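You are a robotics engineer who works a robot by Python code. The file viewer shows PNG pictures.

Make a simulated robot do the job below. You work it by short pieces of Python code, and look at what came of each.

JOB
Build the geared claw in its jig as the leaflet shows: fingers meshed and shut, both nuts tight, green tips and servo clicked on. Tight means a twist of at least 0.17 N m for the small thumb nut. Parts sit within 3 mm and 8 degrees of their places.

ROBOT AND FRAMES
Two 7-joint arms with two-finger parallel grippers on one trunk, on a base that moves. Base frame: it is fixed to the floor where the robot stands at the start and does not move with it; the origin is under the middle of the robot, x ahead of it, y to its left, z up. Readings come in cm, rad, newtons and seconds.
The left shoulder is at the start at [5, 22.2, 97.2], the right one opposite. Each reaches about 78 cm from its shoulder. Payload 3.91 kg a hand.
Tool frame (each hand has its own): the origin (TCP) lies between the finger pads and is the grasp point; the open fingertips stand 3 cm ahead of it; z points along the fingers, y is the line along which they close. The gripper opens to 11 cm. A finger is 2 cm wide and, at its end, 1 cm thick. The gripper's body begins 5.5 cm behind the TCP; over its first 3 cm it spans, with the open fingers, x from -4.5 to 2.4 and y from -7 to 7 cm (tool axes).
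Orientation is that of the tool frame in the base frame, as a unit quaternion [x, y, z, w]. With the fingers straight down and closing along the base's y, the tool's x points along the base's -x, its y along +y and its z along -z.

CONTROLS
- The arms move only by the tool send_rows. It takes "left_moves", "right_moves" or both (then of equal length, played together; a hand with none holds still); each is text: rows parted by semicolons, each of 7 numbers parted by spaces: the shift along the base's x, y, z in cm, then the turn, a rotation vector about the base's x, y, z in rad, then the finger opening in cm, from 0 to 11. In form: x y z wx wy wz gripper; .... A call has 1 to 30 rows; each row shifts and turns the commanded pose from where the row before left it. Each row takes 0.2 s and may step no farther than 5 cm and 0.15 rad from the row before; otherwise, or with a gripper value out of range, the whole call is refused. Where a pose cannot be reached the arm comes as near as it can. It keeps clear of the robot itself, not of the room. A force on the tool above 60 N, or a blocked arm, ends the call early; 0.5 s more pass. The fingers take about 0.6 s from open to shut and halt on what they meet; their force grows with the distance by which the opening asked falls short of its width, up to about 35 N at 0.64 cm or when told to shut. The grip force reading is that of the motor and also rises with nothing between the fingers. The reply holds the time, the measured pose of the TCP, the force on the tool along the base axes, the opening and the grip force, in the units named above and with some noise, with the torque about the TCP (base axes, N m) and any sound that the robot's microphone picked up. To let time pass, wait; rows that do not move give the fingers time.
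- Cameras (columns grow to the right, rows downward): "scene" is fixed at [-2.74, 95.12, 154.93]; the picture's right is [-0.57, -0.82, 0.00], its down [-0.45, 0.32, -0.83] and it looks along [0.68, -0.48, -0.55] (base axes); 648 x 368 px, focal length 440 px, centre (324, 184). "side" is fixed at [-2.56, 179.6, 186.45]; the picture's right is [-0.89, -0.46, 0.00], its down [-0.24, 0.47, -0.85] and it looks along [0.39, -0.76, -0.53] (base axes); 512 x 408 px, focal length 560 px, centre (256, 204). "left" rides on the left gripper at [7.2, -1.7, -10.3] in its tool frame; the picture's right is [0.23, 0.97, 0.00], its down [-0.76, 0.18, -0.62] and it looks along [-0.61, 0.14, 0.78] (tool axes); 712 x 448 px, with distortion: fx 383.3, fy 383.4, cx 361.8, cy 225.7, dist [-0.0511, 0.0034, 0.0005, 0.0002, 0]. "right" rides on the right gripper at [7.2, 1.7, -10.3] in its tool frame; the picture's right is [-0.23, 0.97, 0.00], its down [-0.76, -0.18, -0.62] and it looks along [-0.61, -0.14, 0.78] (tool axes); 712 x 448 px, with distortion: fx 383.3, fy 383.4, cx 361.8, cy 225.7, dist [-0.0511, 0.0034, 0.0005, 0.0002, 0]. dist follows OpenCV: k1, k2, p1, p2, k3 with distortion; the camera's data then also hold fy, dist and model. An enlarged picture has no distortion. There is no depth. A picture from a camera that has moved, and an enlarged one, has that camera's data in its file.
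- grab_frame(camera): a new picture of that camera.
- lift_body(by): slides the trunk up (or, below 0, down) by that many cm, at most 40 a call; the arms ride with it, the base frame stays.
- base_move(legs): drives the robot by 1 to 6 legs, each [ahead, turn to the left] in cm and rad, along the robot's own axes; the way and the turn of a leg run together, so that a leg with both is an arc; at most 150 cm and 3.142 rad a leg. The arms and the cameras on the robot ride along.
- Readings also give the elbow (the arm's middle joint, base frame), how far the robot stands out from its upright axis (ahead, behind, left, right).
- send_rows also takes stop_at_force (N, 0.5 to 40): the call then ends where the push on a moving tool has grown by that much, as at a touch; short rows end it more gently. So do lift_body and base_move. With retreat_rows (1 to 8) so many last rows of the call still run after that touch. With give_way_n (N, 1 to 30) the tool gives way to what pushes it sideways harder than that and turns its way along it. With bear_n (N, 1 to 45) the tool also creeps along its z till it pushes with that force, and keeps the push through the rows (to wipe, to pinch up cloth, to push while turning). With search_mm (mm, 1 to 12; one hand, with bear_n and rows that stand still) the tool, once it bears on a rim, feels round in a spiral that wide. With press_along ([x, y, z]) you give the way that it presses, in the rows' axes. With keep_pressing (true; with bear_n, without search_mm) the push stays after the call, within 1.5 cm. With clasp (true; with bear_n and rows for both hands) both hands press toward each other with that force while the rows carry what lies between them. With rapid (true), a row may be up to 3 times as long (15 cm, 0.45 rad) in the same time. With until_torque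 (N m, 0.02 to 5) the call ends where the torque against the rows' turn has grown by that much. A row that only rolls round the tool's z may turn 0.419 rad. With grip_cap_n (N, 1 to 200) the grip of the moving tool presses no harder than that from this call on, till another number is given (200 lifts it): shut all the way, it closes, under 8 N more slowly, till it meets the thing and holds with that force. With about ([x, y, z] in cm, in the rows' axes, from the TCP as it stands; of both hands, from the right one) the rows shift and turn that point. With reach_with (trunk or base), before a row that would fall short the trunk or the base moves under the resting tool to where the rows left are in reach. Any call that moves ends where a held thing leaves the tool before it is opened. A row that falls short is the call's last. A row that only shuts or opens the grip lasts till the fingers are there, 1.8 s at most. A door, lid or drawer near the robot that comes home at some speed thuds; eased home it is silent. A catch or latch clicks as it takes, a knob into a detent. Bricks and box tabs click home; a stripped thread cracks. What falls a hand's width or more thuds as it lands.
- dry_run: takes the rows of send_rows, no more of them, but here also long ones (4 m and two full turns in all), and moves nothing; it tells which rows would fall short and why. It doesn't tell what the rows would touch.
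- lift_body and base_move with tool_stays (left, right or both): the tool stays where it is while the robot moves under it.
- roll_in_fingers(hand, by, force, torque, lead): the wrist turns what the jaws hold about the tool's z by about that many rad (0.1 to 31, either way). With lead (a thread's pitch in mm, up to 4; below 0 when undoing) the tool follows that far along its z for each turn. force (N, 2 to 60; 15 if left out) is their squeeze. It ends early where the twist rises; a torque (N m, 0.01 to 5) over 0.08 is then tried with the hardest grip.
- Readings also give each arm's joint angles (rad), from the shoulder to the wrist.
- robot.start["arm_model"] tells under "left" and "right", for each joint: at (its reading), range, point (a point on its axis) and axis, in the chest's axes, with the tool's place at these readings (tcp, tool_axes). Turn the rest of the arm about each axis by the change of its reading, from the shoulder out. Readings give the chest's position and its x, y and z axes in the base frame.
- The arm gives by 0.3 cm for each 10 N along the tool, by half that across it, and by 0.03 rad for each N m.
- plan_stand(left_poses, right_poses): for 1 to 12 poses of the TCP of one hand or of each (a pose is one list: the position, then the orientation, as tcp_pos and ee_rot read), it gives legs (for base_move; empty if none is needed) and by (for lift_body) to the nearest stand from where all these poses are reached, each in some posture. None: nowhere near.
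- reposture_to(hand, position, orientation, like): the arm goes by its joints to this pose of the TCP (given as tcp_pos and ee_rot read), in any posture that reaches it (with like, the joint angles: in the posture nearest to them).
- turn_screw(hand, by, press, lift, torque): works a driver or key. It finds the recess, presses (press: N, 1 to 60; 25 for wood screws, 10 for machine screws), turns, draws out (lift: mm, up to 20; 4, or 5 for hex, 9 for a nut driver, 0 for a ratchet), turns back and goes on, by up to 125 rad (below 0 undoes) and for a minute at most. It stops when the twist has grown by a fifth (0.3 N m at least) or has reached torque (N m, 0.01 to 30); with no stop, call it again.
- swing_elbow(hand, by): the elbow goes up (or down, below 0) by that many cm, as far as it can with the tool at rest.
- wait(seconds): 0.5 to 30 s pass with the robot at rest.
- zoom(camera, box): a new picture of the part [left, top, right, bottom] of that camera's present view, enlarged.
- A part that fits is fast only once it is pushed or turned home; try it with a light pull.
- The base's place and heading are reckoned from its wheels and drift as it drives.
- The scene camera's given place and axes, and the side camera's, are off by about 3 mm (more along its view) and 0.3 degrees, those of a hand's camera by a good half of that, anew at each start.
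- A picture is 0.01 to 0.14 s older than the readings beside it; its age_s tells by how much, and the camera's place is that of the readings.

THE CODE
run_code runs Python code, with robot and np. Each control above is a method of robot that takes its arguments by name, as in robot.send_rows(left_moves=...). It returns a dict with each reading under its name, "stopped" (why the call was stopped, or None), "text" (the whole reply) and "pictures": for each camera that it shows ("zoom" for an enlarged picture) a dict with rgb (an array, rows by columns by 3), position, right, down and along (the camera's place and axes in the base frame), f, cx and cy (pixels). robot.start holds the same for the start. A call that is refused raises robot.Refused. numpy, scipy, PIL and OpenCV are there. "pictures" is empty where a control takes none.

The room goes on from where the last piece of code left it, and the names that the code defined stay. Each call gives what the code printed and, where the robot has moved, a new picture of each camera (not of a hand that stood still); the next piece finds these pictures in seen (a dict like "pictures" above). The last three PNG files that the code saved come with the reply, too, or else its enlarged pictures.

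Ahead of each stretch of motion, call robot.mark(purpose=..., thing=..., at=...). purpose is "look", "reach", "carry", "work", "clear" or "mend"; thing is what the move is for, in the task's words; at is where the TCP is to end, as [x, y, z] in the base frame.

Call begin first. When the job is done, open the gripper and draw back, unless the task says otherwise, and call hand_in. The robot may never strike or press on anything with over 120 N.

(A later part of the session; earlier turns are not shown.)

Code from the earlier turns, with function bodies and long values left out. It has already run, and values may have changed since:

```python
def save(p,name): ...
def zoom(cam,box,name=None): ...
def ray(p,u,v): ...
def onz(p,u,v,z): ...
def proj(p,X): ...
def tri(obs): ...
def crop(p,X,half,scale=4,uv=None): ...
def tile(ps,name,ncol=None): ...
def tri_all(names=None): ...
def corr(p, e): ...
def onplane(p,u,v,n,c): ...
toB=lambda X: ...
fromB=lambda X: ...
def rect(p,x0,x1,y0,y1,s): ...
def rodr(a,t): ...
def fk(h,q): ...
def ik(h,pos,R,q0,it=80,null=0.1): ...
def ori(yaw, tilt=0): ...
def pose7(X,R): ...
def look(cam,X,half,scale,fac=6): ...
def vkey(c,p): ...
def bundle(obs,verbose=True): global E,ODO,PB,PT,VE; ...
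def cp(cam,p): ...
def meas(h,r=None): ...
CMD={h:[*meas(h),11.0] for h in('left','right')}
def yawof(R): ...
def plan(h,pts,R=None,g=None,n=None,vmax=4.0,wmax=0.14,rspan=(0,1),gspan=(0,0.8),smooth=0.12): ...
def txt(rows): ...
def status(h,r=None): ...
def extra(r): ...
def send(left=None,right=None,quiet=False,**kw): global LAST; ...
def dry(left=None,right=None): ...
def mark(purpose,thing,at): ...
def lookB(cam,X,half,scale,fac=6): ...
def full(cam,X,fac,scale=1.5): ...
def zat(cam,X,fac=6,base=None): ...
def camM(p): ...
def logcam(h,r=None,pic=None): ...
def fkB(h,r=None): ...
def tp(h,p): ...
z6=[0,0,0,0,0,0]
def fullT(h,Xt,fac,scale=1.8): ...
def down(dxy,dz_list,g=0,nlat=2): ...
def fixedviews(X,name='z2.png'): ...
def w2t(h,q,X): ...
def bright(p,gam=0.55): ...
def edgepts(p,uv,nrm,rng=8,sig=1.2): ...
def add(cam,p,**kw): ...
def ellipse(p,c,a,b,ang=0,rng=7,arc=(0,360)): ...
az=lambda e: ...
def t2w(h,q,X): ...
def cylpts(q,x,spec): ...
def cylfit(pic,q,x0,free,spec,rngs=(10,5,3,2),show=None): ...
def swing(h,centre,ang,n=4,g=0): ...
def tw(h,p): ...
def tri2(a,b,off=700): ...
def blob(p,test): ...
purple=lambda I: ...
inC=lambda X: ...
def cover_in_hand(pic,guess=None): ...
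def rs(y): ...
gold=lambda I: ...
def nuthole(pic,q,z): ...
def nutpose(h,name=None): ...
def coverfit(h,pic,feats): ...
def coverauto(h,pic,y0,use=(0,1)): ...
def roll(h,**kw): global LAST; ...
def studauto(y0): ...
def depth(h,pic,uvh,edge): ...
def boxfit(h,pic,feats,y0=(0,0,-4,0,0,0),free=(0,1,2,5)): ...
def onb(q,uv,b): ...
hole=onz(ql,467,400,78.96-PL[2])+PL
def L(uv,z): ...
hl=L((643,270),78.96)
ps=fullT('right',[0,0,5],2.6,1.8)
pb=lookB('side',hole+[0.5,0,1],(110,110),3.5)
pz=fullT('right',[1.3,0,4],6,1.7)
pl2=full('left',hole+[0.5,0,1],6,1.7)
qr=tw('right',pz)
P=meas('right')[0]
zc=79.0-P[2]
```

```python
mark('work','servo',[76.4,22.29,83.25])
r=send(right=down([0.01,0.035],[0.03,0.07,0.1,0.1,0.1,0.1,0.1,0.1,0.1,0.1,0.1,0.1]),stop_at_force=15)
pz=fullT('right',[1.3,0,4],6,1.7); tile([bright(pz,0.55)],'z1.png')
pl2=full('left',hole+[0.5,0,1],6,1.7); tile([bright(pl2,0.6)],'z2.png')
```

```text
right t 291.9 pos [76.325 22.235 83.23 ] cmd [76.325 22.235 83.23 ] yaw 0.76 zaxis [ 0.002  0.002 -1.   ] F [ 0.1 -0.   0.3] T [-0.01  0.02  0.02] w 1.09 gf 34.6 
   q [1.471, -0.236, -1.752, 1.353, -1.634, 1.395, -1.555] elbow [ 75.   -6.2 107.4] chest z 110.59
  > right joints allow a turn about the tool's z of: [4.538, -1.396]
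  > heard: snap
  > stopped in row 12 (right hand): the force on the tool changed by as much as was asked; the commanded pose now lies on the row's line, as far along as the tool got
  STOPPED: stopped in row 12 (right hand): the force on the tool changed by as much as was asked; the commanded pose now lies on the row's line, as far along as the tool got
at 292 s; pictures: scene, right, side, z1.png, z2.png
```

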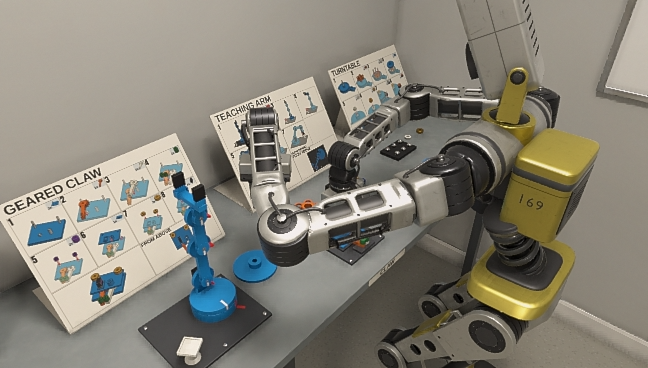

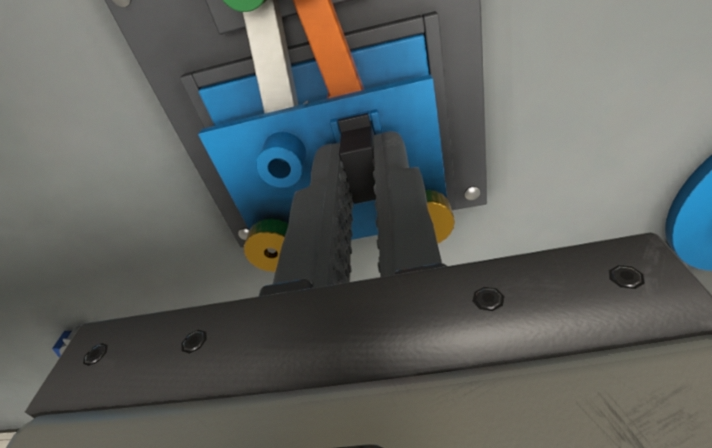

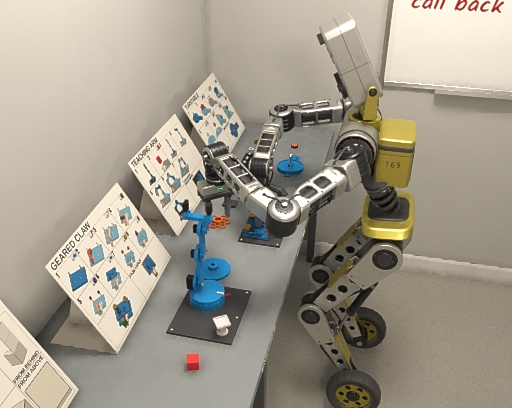

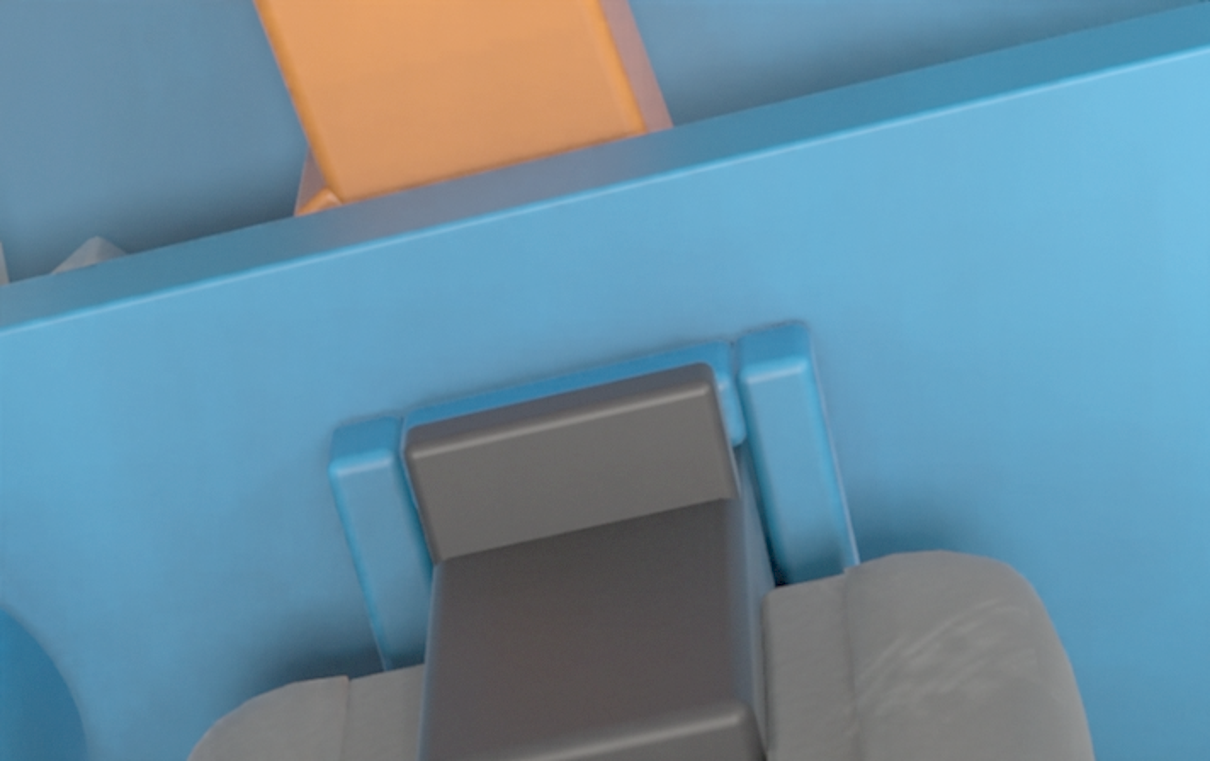

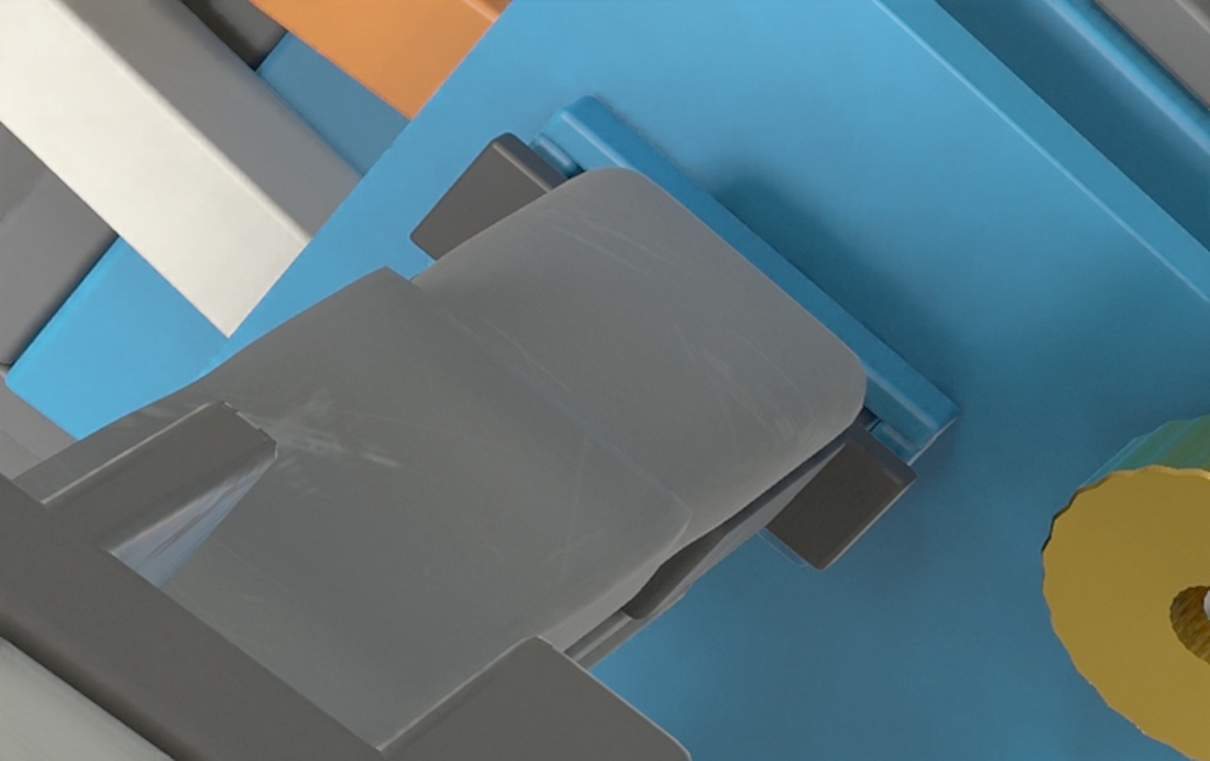

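```python
P=meas('right')[0]; ql=tw('left',pl2)
for nm,uv,z in [('ear FL',(495,138),-3.58),('ear FR',(409,237),-3.58),('ear BL',(908,483),-3.58),('ear BR',(821,573),-3.58)]: print(nm,(L(uv,P[2]+z)-hl).round(3))
before=pl2
r=send(right=[[0,0,0.08,0,0,0,0],[0,0,0.09,0,0,0,0],z6+[0],z6+[0],z6+[0]],stop_at_force=3)
pz=fullT('right',[1.3,0,4],6,1.7); tile([bright(pz,0.55)],'z1.png')
pl2=full('left',hole+[0.5,0,1],6,1.7); tile([bright(pl2,0.6)],'z2.png')
```

```text
ear FL [-1.039  0.601  0.69 ]
ear FR [-1.026 -0.594  0.69 ]
ear BL [2.158 0.642 0.69 ]
ear BR [ 2.185 -0.569  0.69 ]
right t 293.2 pos [76.31  22.218 83.24 ] cmd [76.31  22.218 83.24 ] yaw 0.76 zaxis [ 0.002  0.002 -1.   ] F [ 1.   0.8 -1.1] T [-0.04 -0.04 -0.03] w 1.09 gf 35.3 
   q [1.471, -0.236, -1.752, 1.354, -1.635, 1.395, -1.553] elbow [ 75.   -6.2 107.4] chest z 110.61
  > left_mean force: [0.38, -0.2, 0.29]
  > right_mean force: [0.61, 1.57, -1.98]
  > right joints allow a turn about the tool's z of: [4.538, -1.396]
  > stopped in row 4 (right hand): the force on the tool changed by as much as was asked; the commanded pose now lies on the row's line, as far along as the tool got
  STOPPED: stopped in row 4 (right hand): the force on the tool changed by as much as was asked; the commanded pose now lies on the row's line, as far along as the tool got
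at 293 s; pictures: scene, side, z1.png, z2.png
```

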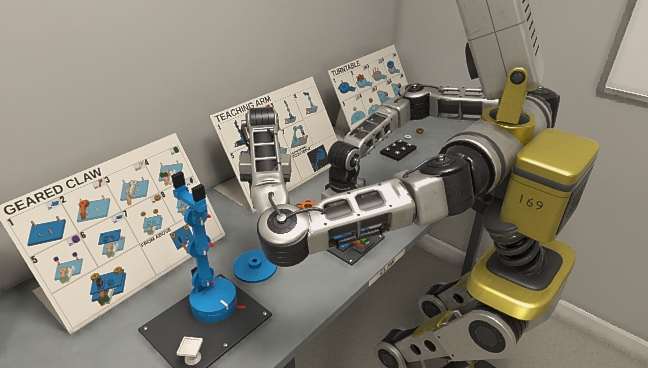

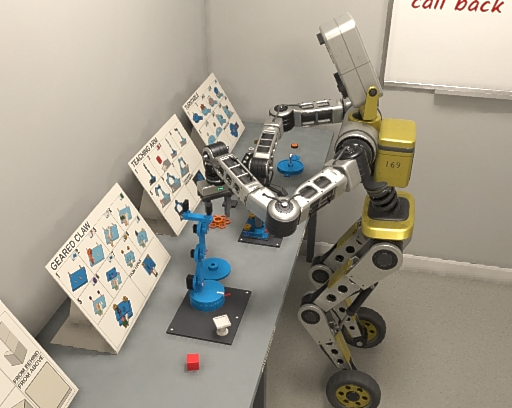

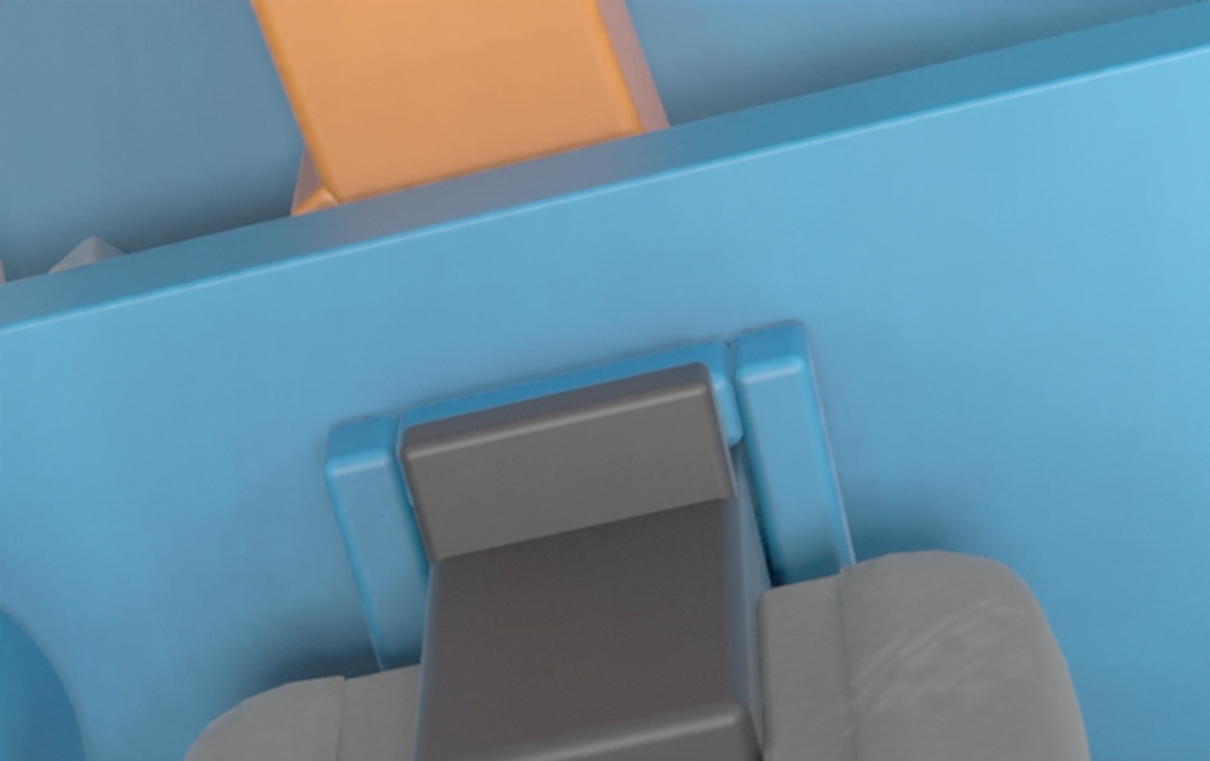

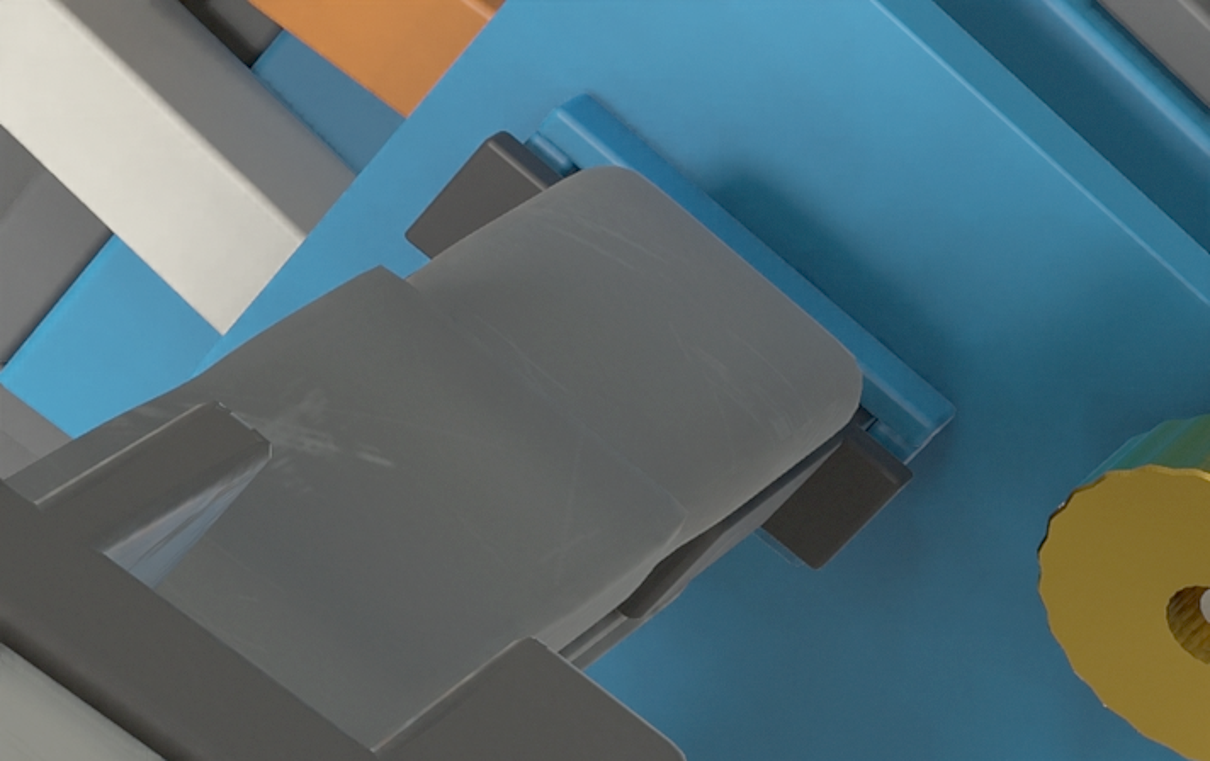

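```python
p0=CMD['right'][0]; goal=np.array([68,16,95.])
mark('clear','servo',goal)
CMD['right'][2]=2.0
rows=plan('right',[p0+[0,0,5],goal],None,5.0,vmax=2.6,gspan=(0.3,0.9))
rows=np.vstack([z6+[2.0],rows]); print((p0+np.cumsum(rows[:,:3],0)).round(2))
r=send(right=rows)
pz=full('right',[75,20.6,79],2.6,1.9); tile([bright(pz,0.75)],'z1.png')
pl=full('left',[75,20.8,79],2.2,1.8); tile([bright(pl,0.8)],'z2.png')
pb=lookB('side',[75,20.6,79],(200,160),2.5); tile([bright(pb,0.7)],'z3.png')
```

```text
[[76.31 22.22 83.24]
 [76.31 22.22 83.81]
 [76.31 22.22 85.53]
 [76.15 22.1  87.96]
 [74.7  21.01 89.55]
 [72.97 19.72 90.96]
 [71.24 18.42 92.36]
 [69.54 17.15 93.75]
 [68.38 16.29 94.69]
 [68.   16.   95.  ]]
right t 296.0 pos [67.98  15.959 95.3  ] cmd [68. 16. 95.] yaw 0.64 zaxis [ 0.005  0.006 -1.   ] F [ 0.5 -0.1 -0.6] T [-0.01  0.   -0.01] w 5.11 gf 0.1 
   q [1.686, -0.047, -1.532, 1.892, -1.459, 1.562, -1.215] elbow [ 76.4 -11.8 114.3] chest z 110.61
  > right joints allow a turn about the tool's z of: [4.887, -1.745]
at 296 s; pictures: scene, right, side, z1.png, z2.png, z3.png
```

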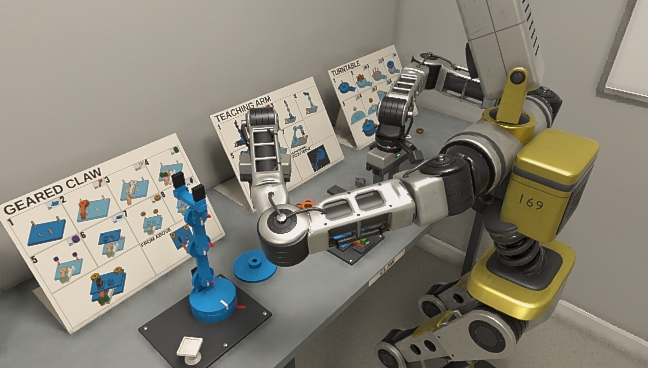

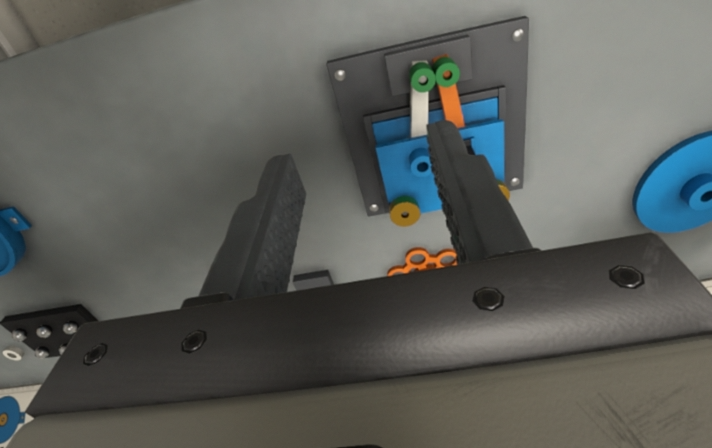

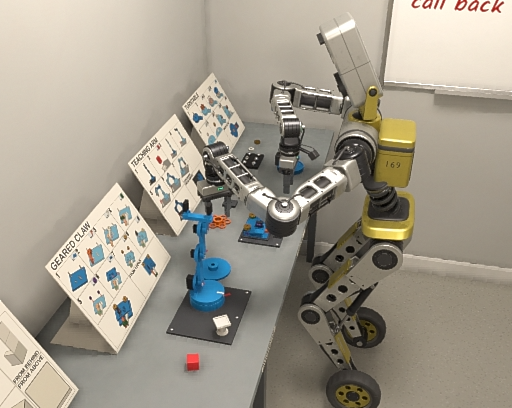

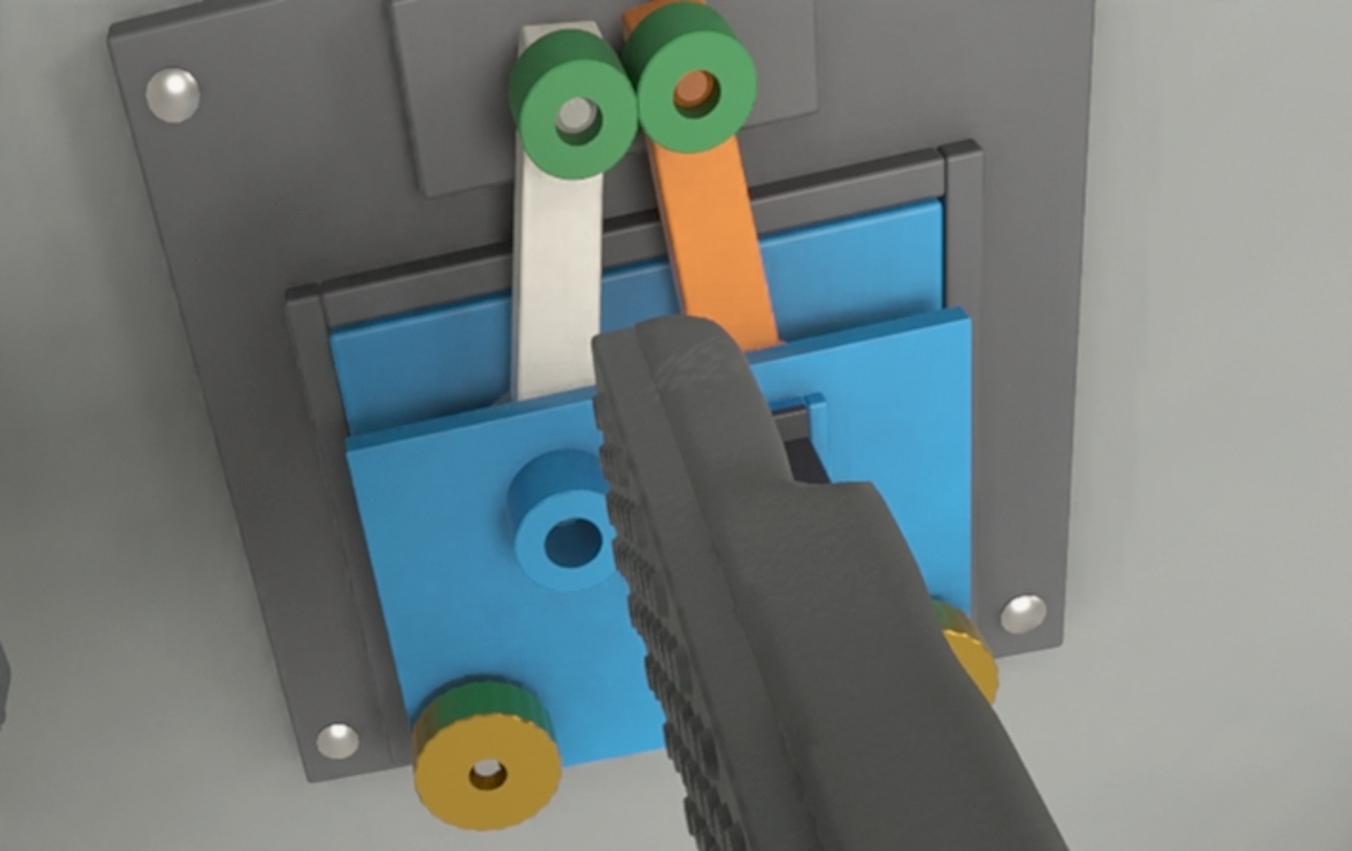

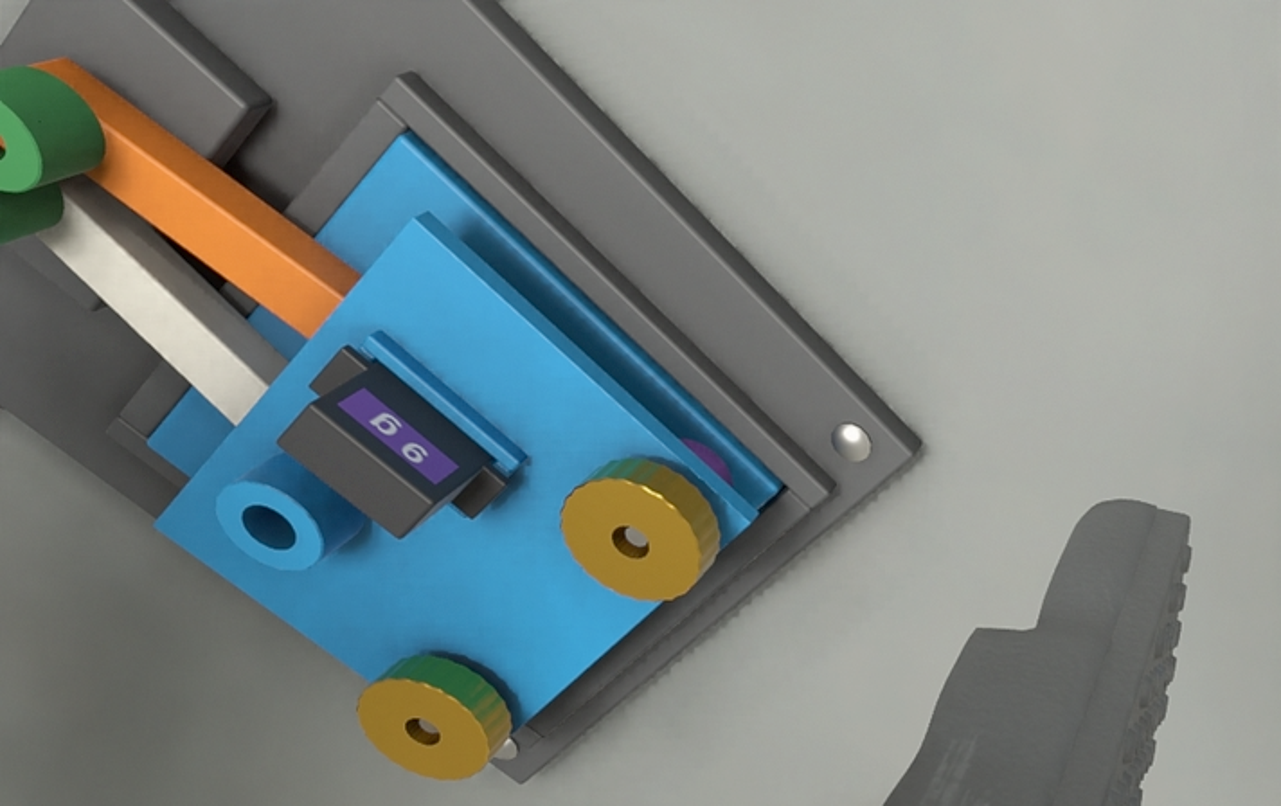

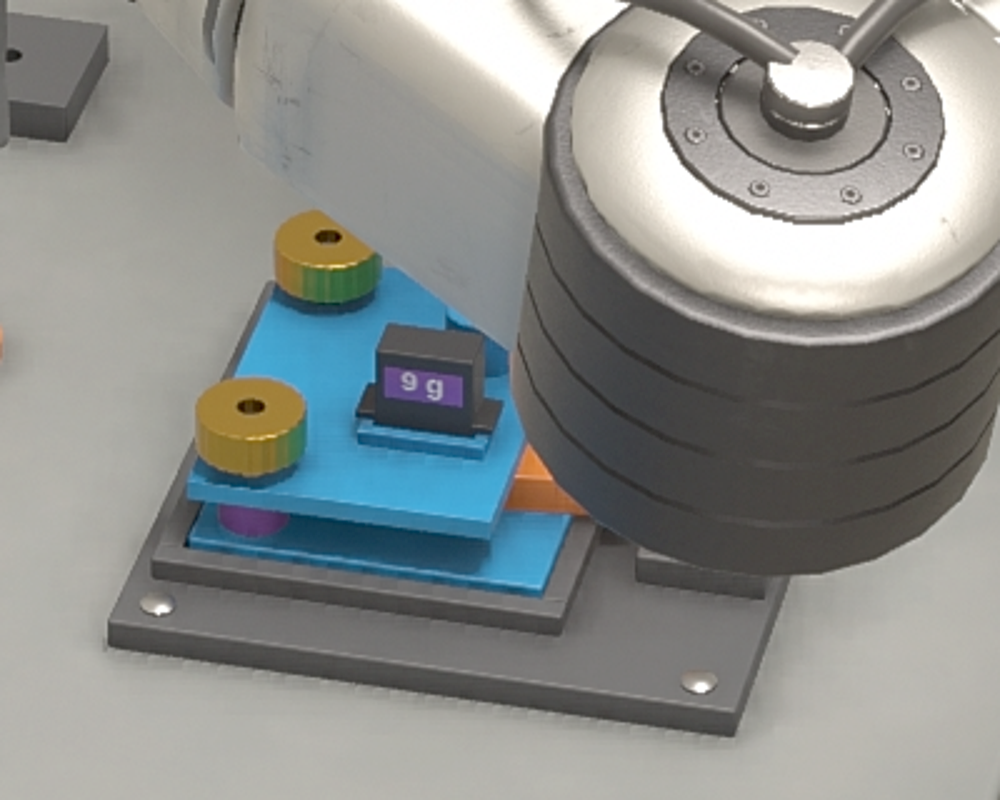

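```python
qr=tw('right',pz); P=meas('right')[0]
def Rr(uv,z): return onz(qr,*uv,z-P[2])+P
pts={'tipW':Rr((579,122),79.9),'tipO':Rr((696,95),79.9),'boss':Rr((573,542),80.36),'nutR':Rr((488,774),80.37),'covFR':Rr((347,452),78.96),'covFL':Rr((970,319),78.96),'baseFR':Rr((332,335),77.2),'baseFL':Rr((941,202),77.2),'jigFR':Rr((286,299),77.1),'jigFL':Rr((982,148),77.1)}
for k,v in pts.items(): print(k,v.round(2))
e=pts['baseFL']-pts['baseFR']; e/=np.linalg.norm(e); c=(pts['covFL']+pts['covFR'])/2
for a_,b_ in(('baseFL','baseFR'),('covFL','covFR'),('jigFL','jigFR')):
    v=pts[a_]-pts[b_]; print(a_[:3],'yaw %.2f'%np.degrees(np.arctan2(-v[0],v[1])),'centre off %.2f'%(((pts[a_]+pts[b_])/2-c)@e))
print('tips off centre',((pts['tipW']-c)@e).round(2),((pts['tipO']-c)@e).round(2),'apart',np.linalg.norm(pts['tipW']-pts['tipO']).round(2))
pa=full('right',[70,20.6,79],6,1.5); tile([bright(pa,0.75)],'z1.png')
pb=lookB('scene',[71,20.6,79],(160,130),3); tile([bright(pb,0.7)],'z2.png')
s0=robot.start['pictures']; 
tile([s0['side']['rgb'],robot.grab_frame(camera='side')['pictures']['side']['rgb'],s0['scene']['rgb'],robot.grab_frame(camera='scene')['pictures']['scene']['rgb']],'z3.png',2)
```

```text
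tipW [69.8  19.86 79.9 ]
tipO [69.78 21.45 79.9 ]
boss [76.04 19.   80.36]
nutR [80.25 17.05 80.37]
covFR [74.48 15.76 78.96]
covFL [74.35 25.42 78.96]
baseFR [73.28 15.81 77.2 ]
baseFL [73.19 25.48 77.2 ]
jigFR [72.56 15.21 77.1 ]
jigFL [72.51 26.11 77.1 ]
bas yaw 0.54 centre off 0.06
cov yaw 0.78 centre off 0.00
jig yaw 0.27 centre off 0.09
tips off centre -0.69 0.9 apart 1.59
at 296 s; pictures: z1.png, z2.png, z3.png
```

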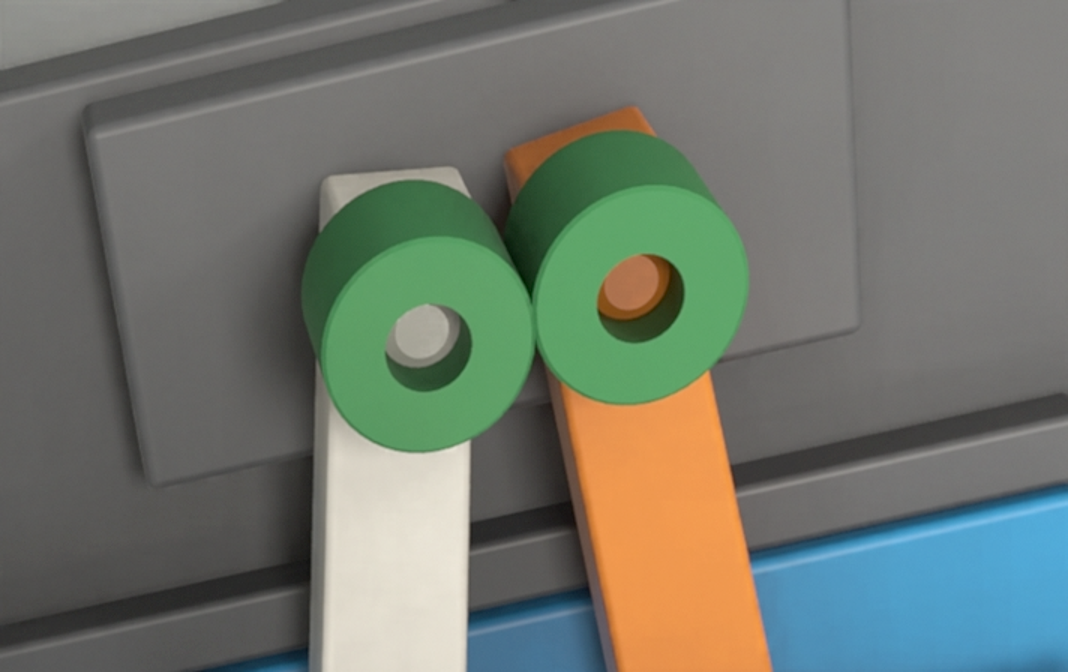

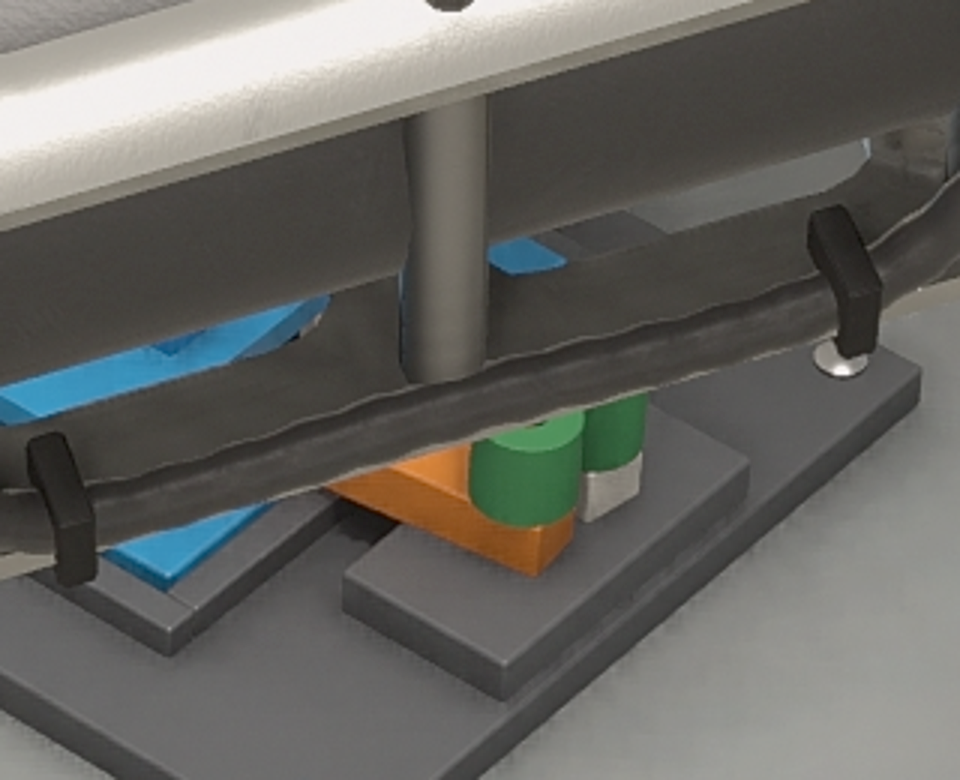

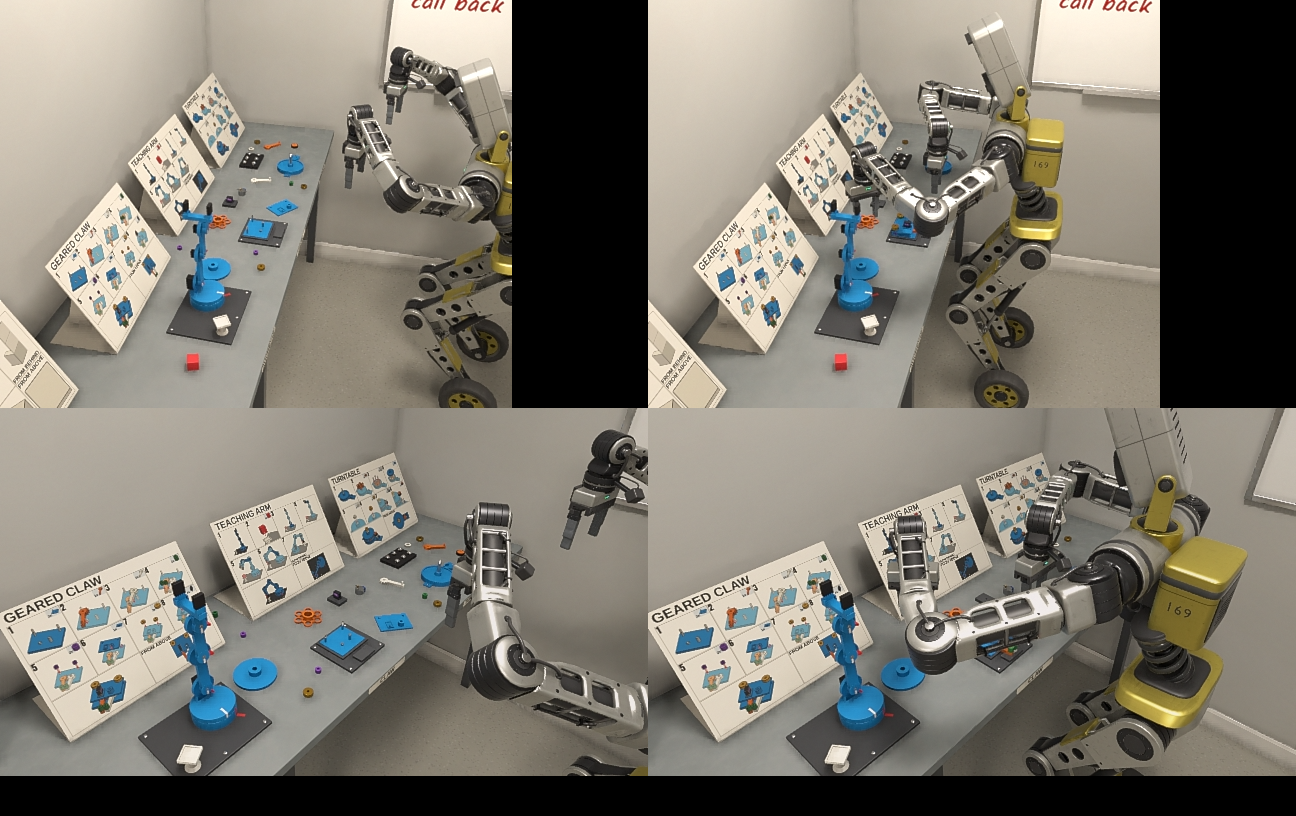

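Request:
hand_in()

```text
Handed in.
```

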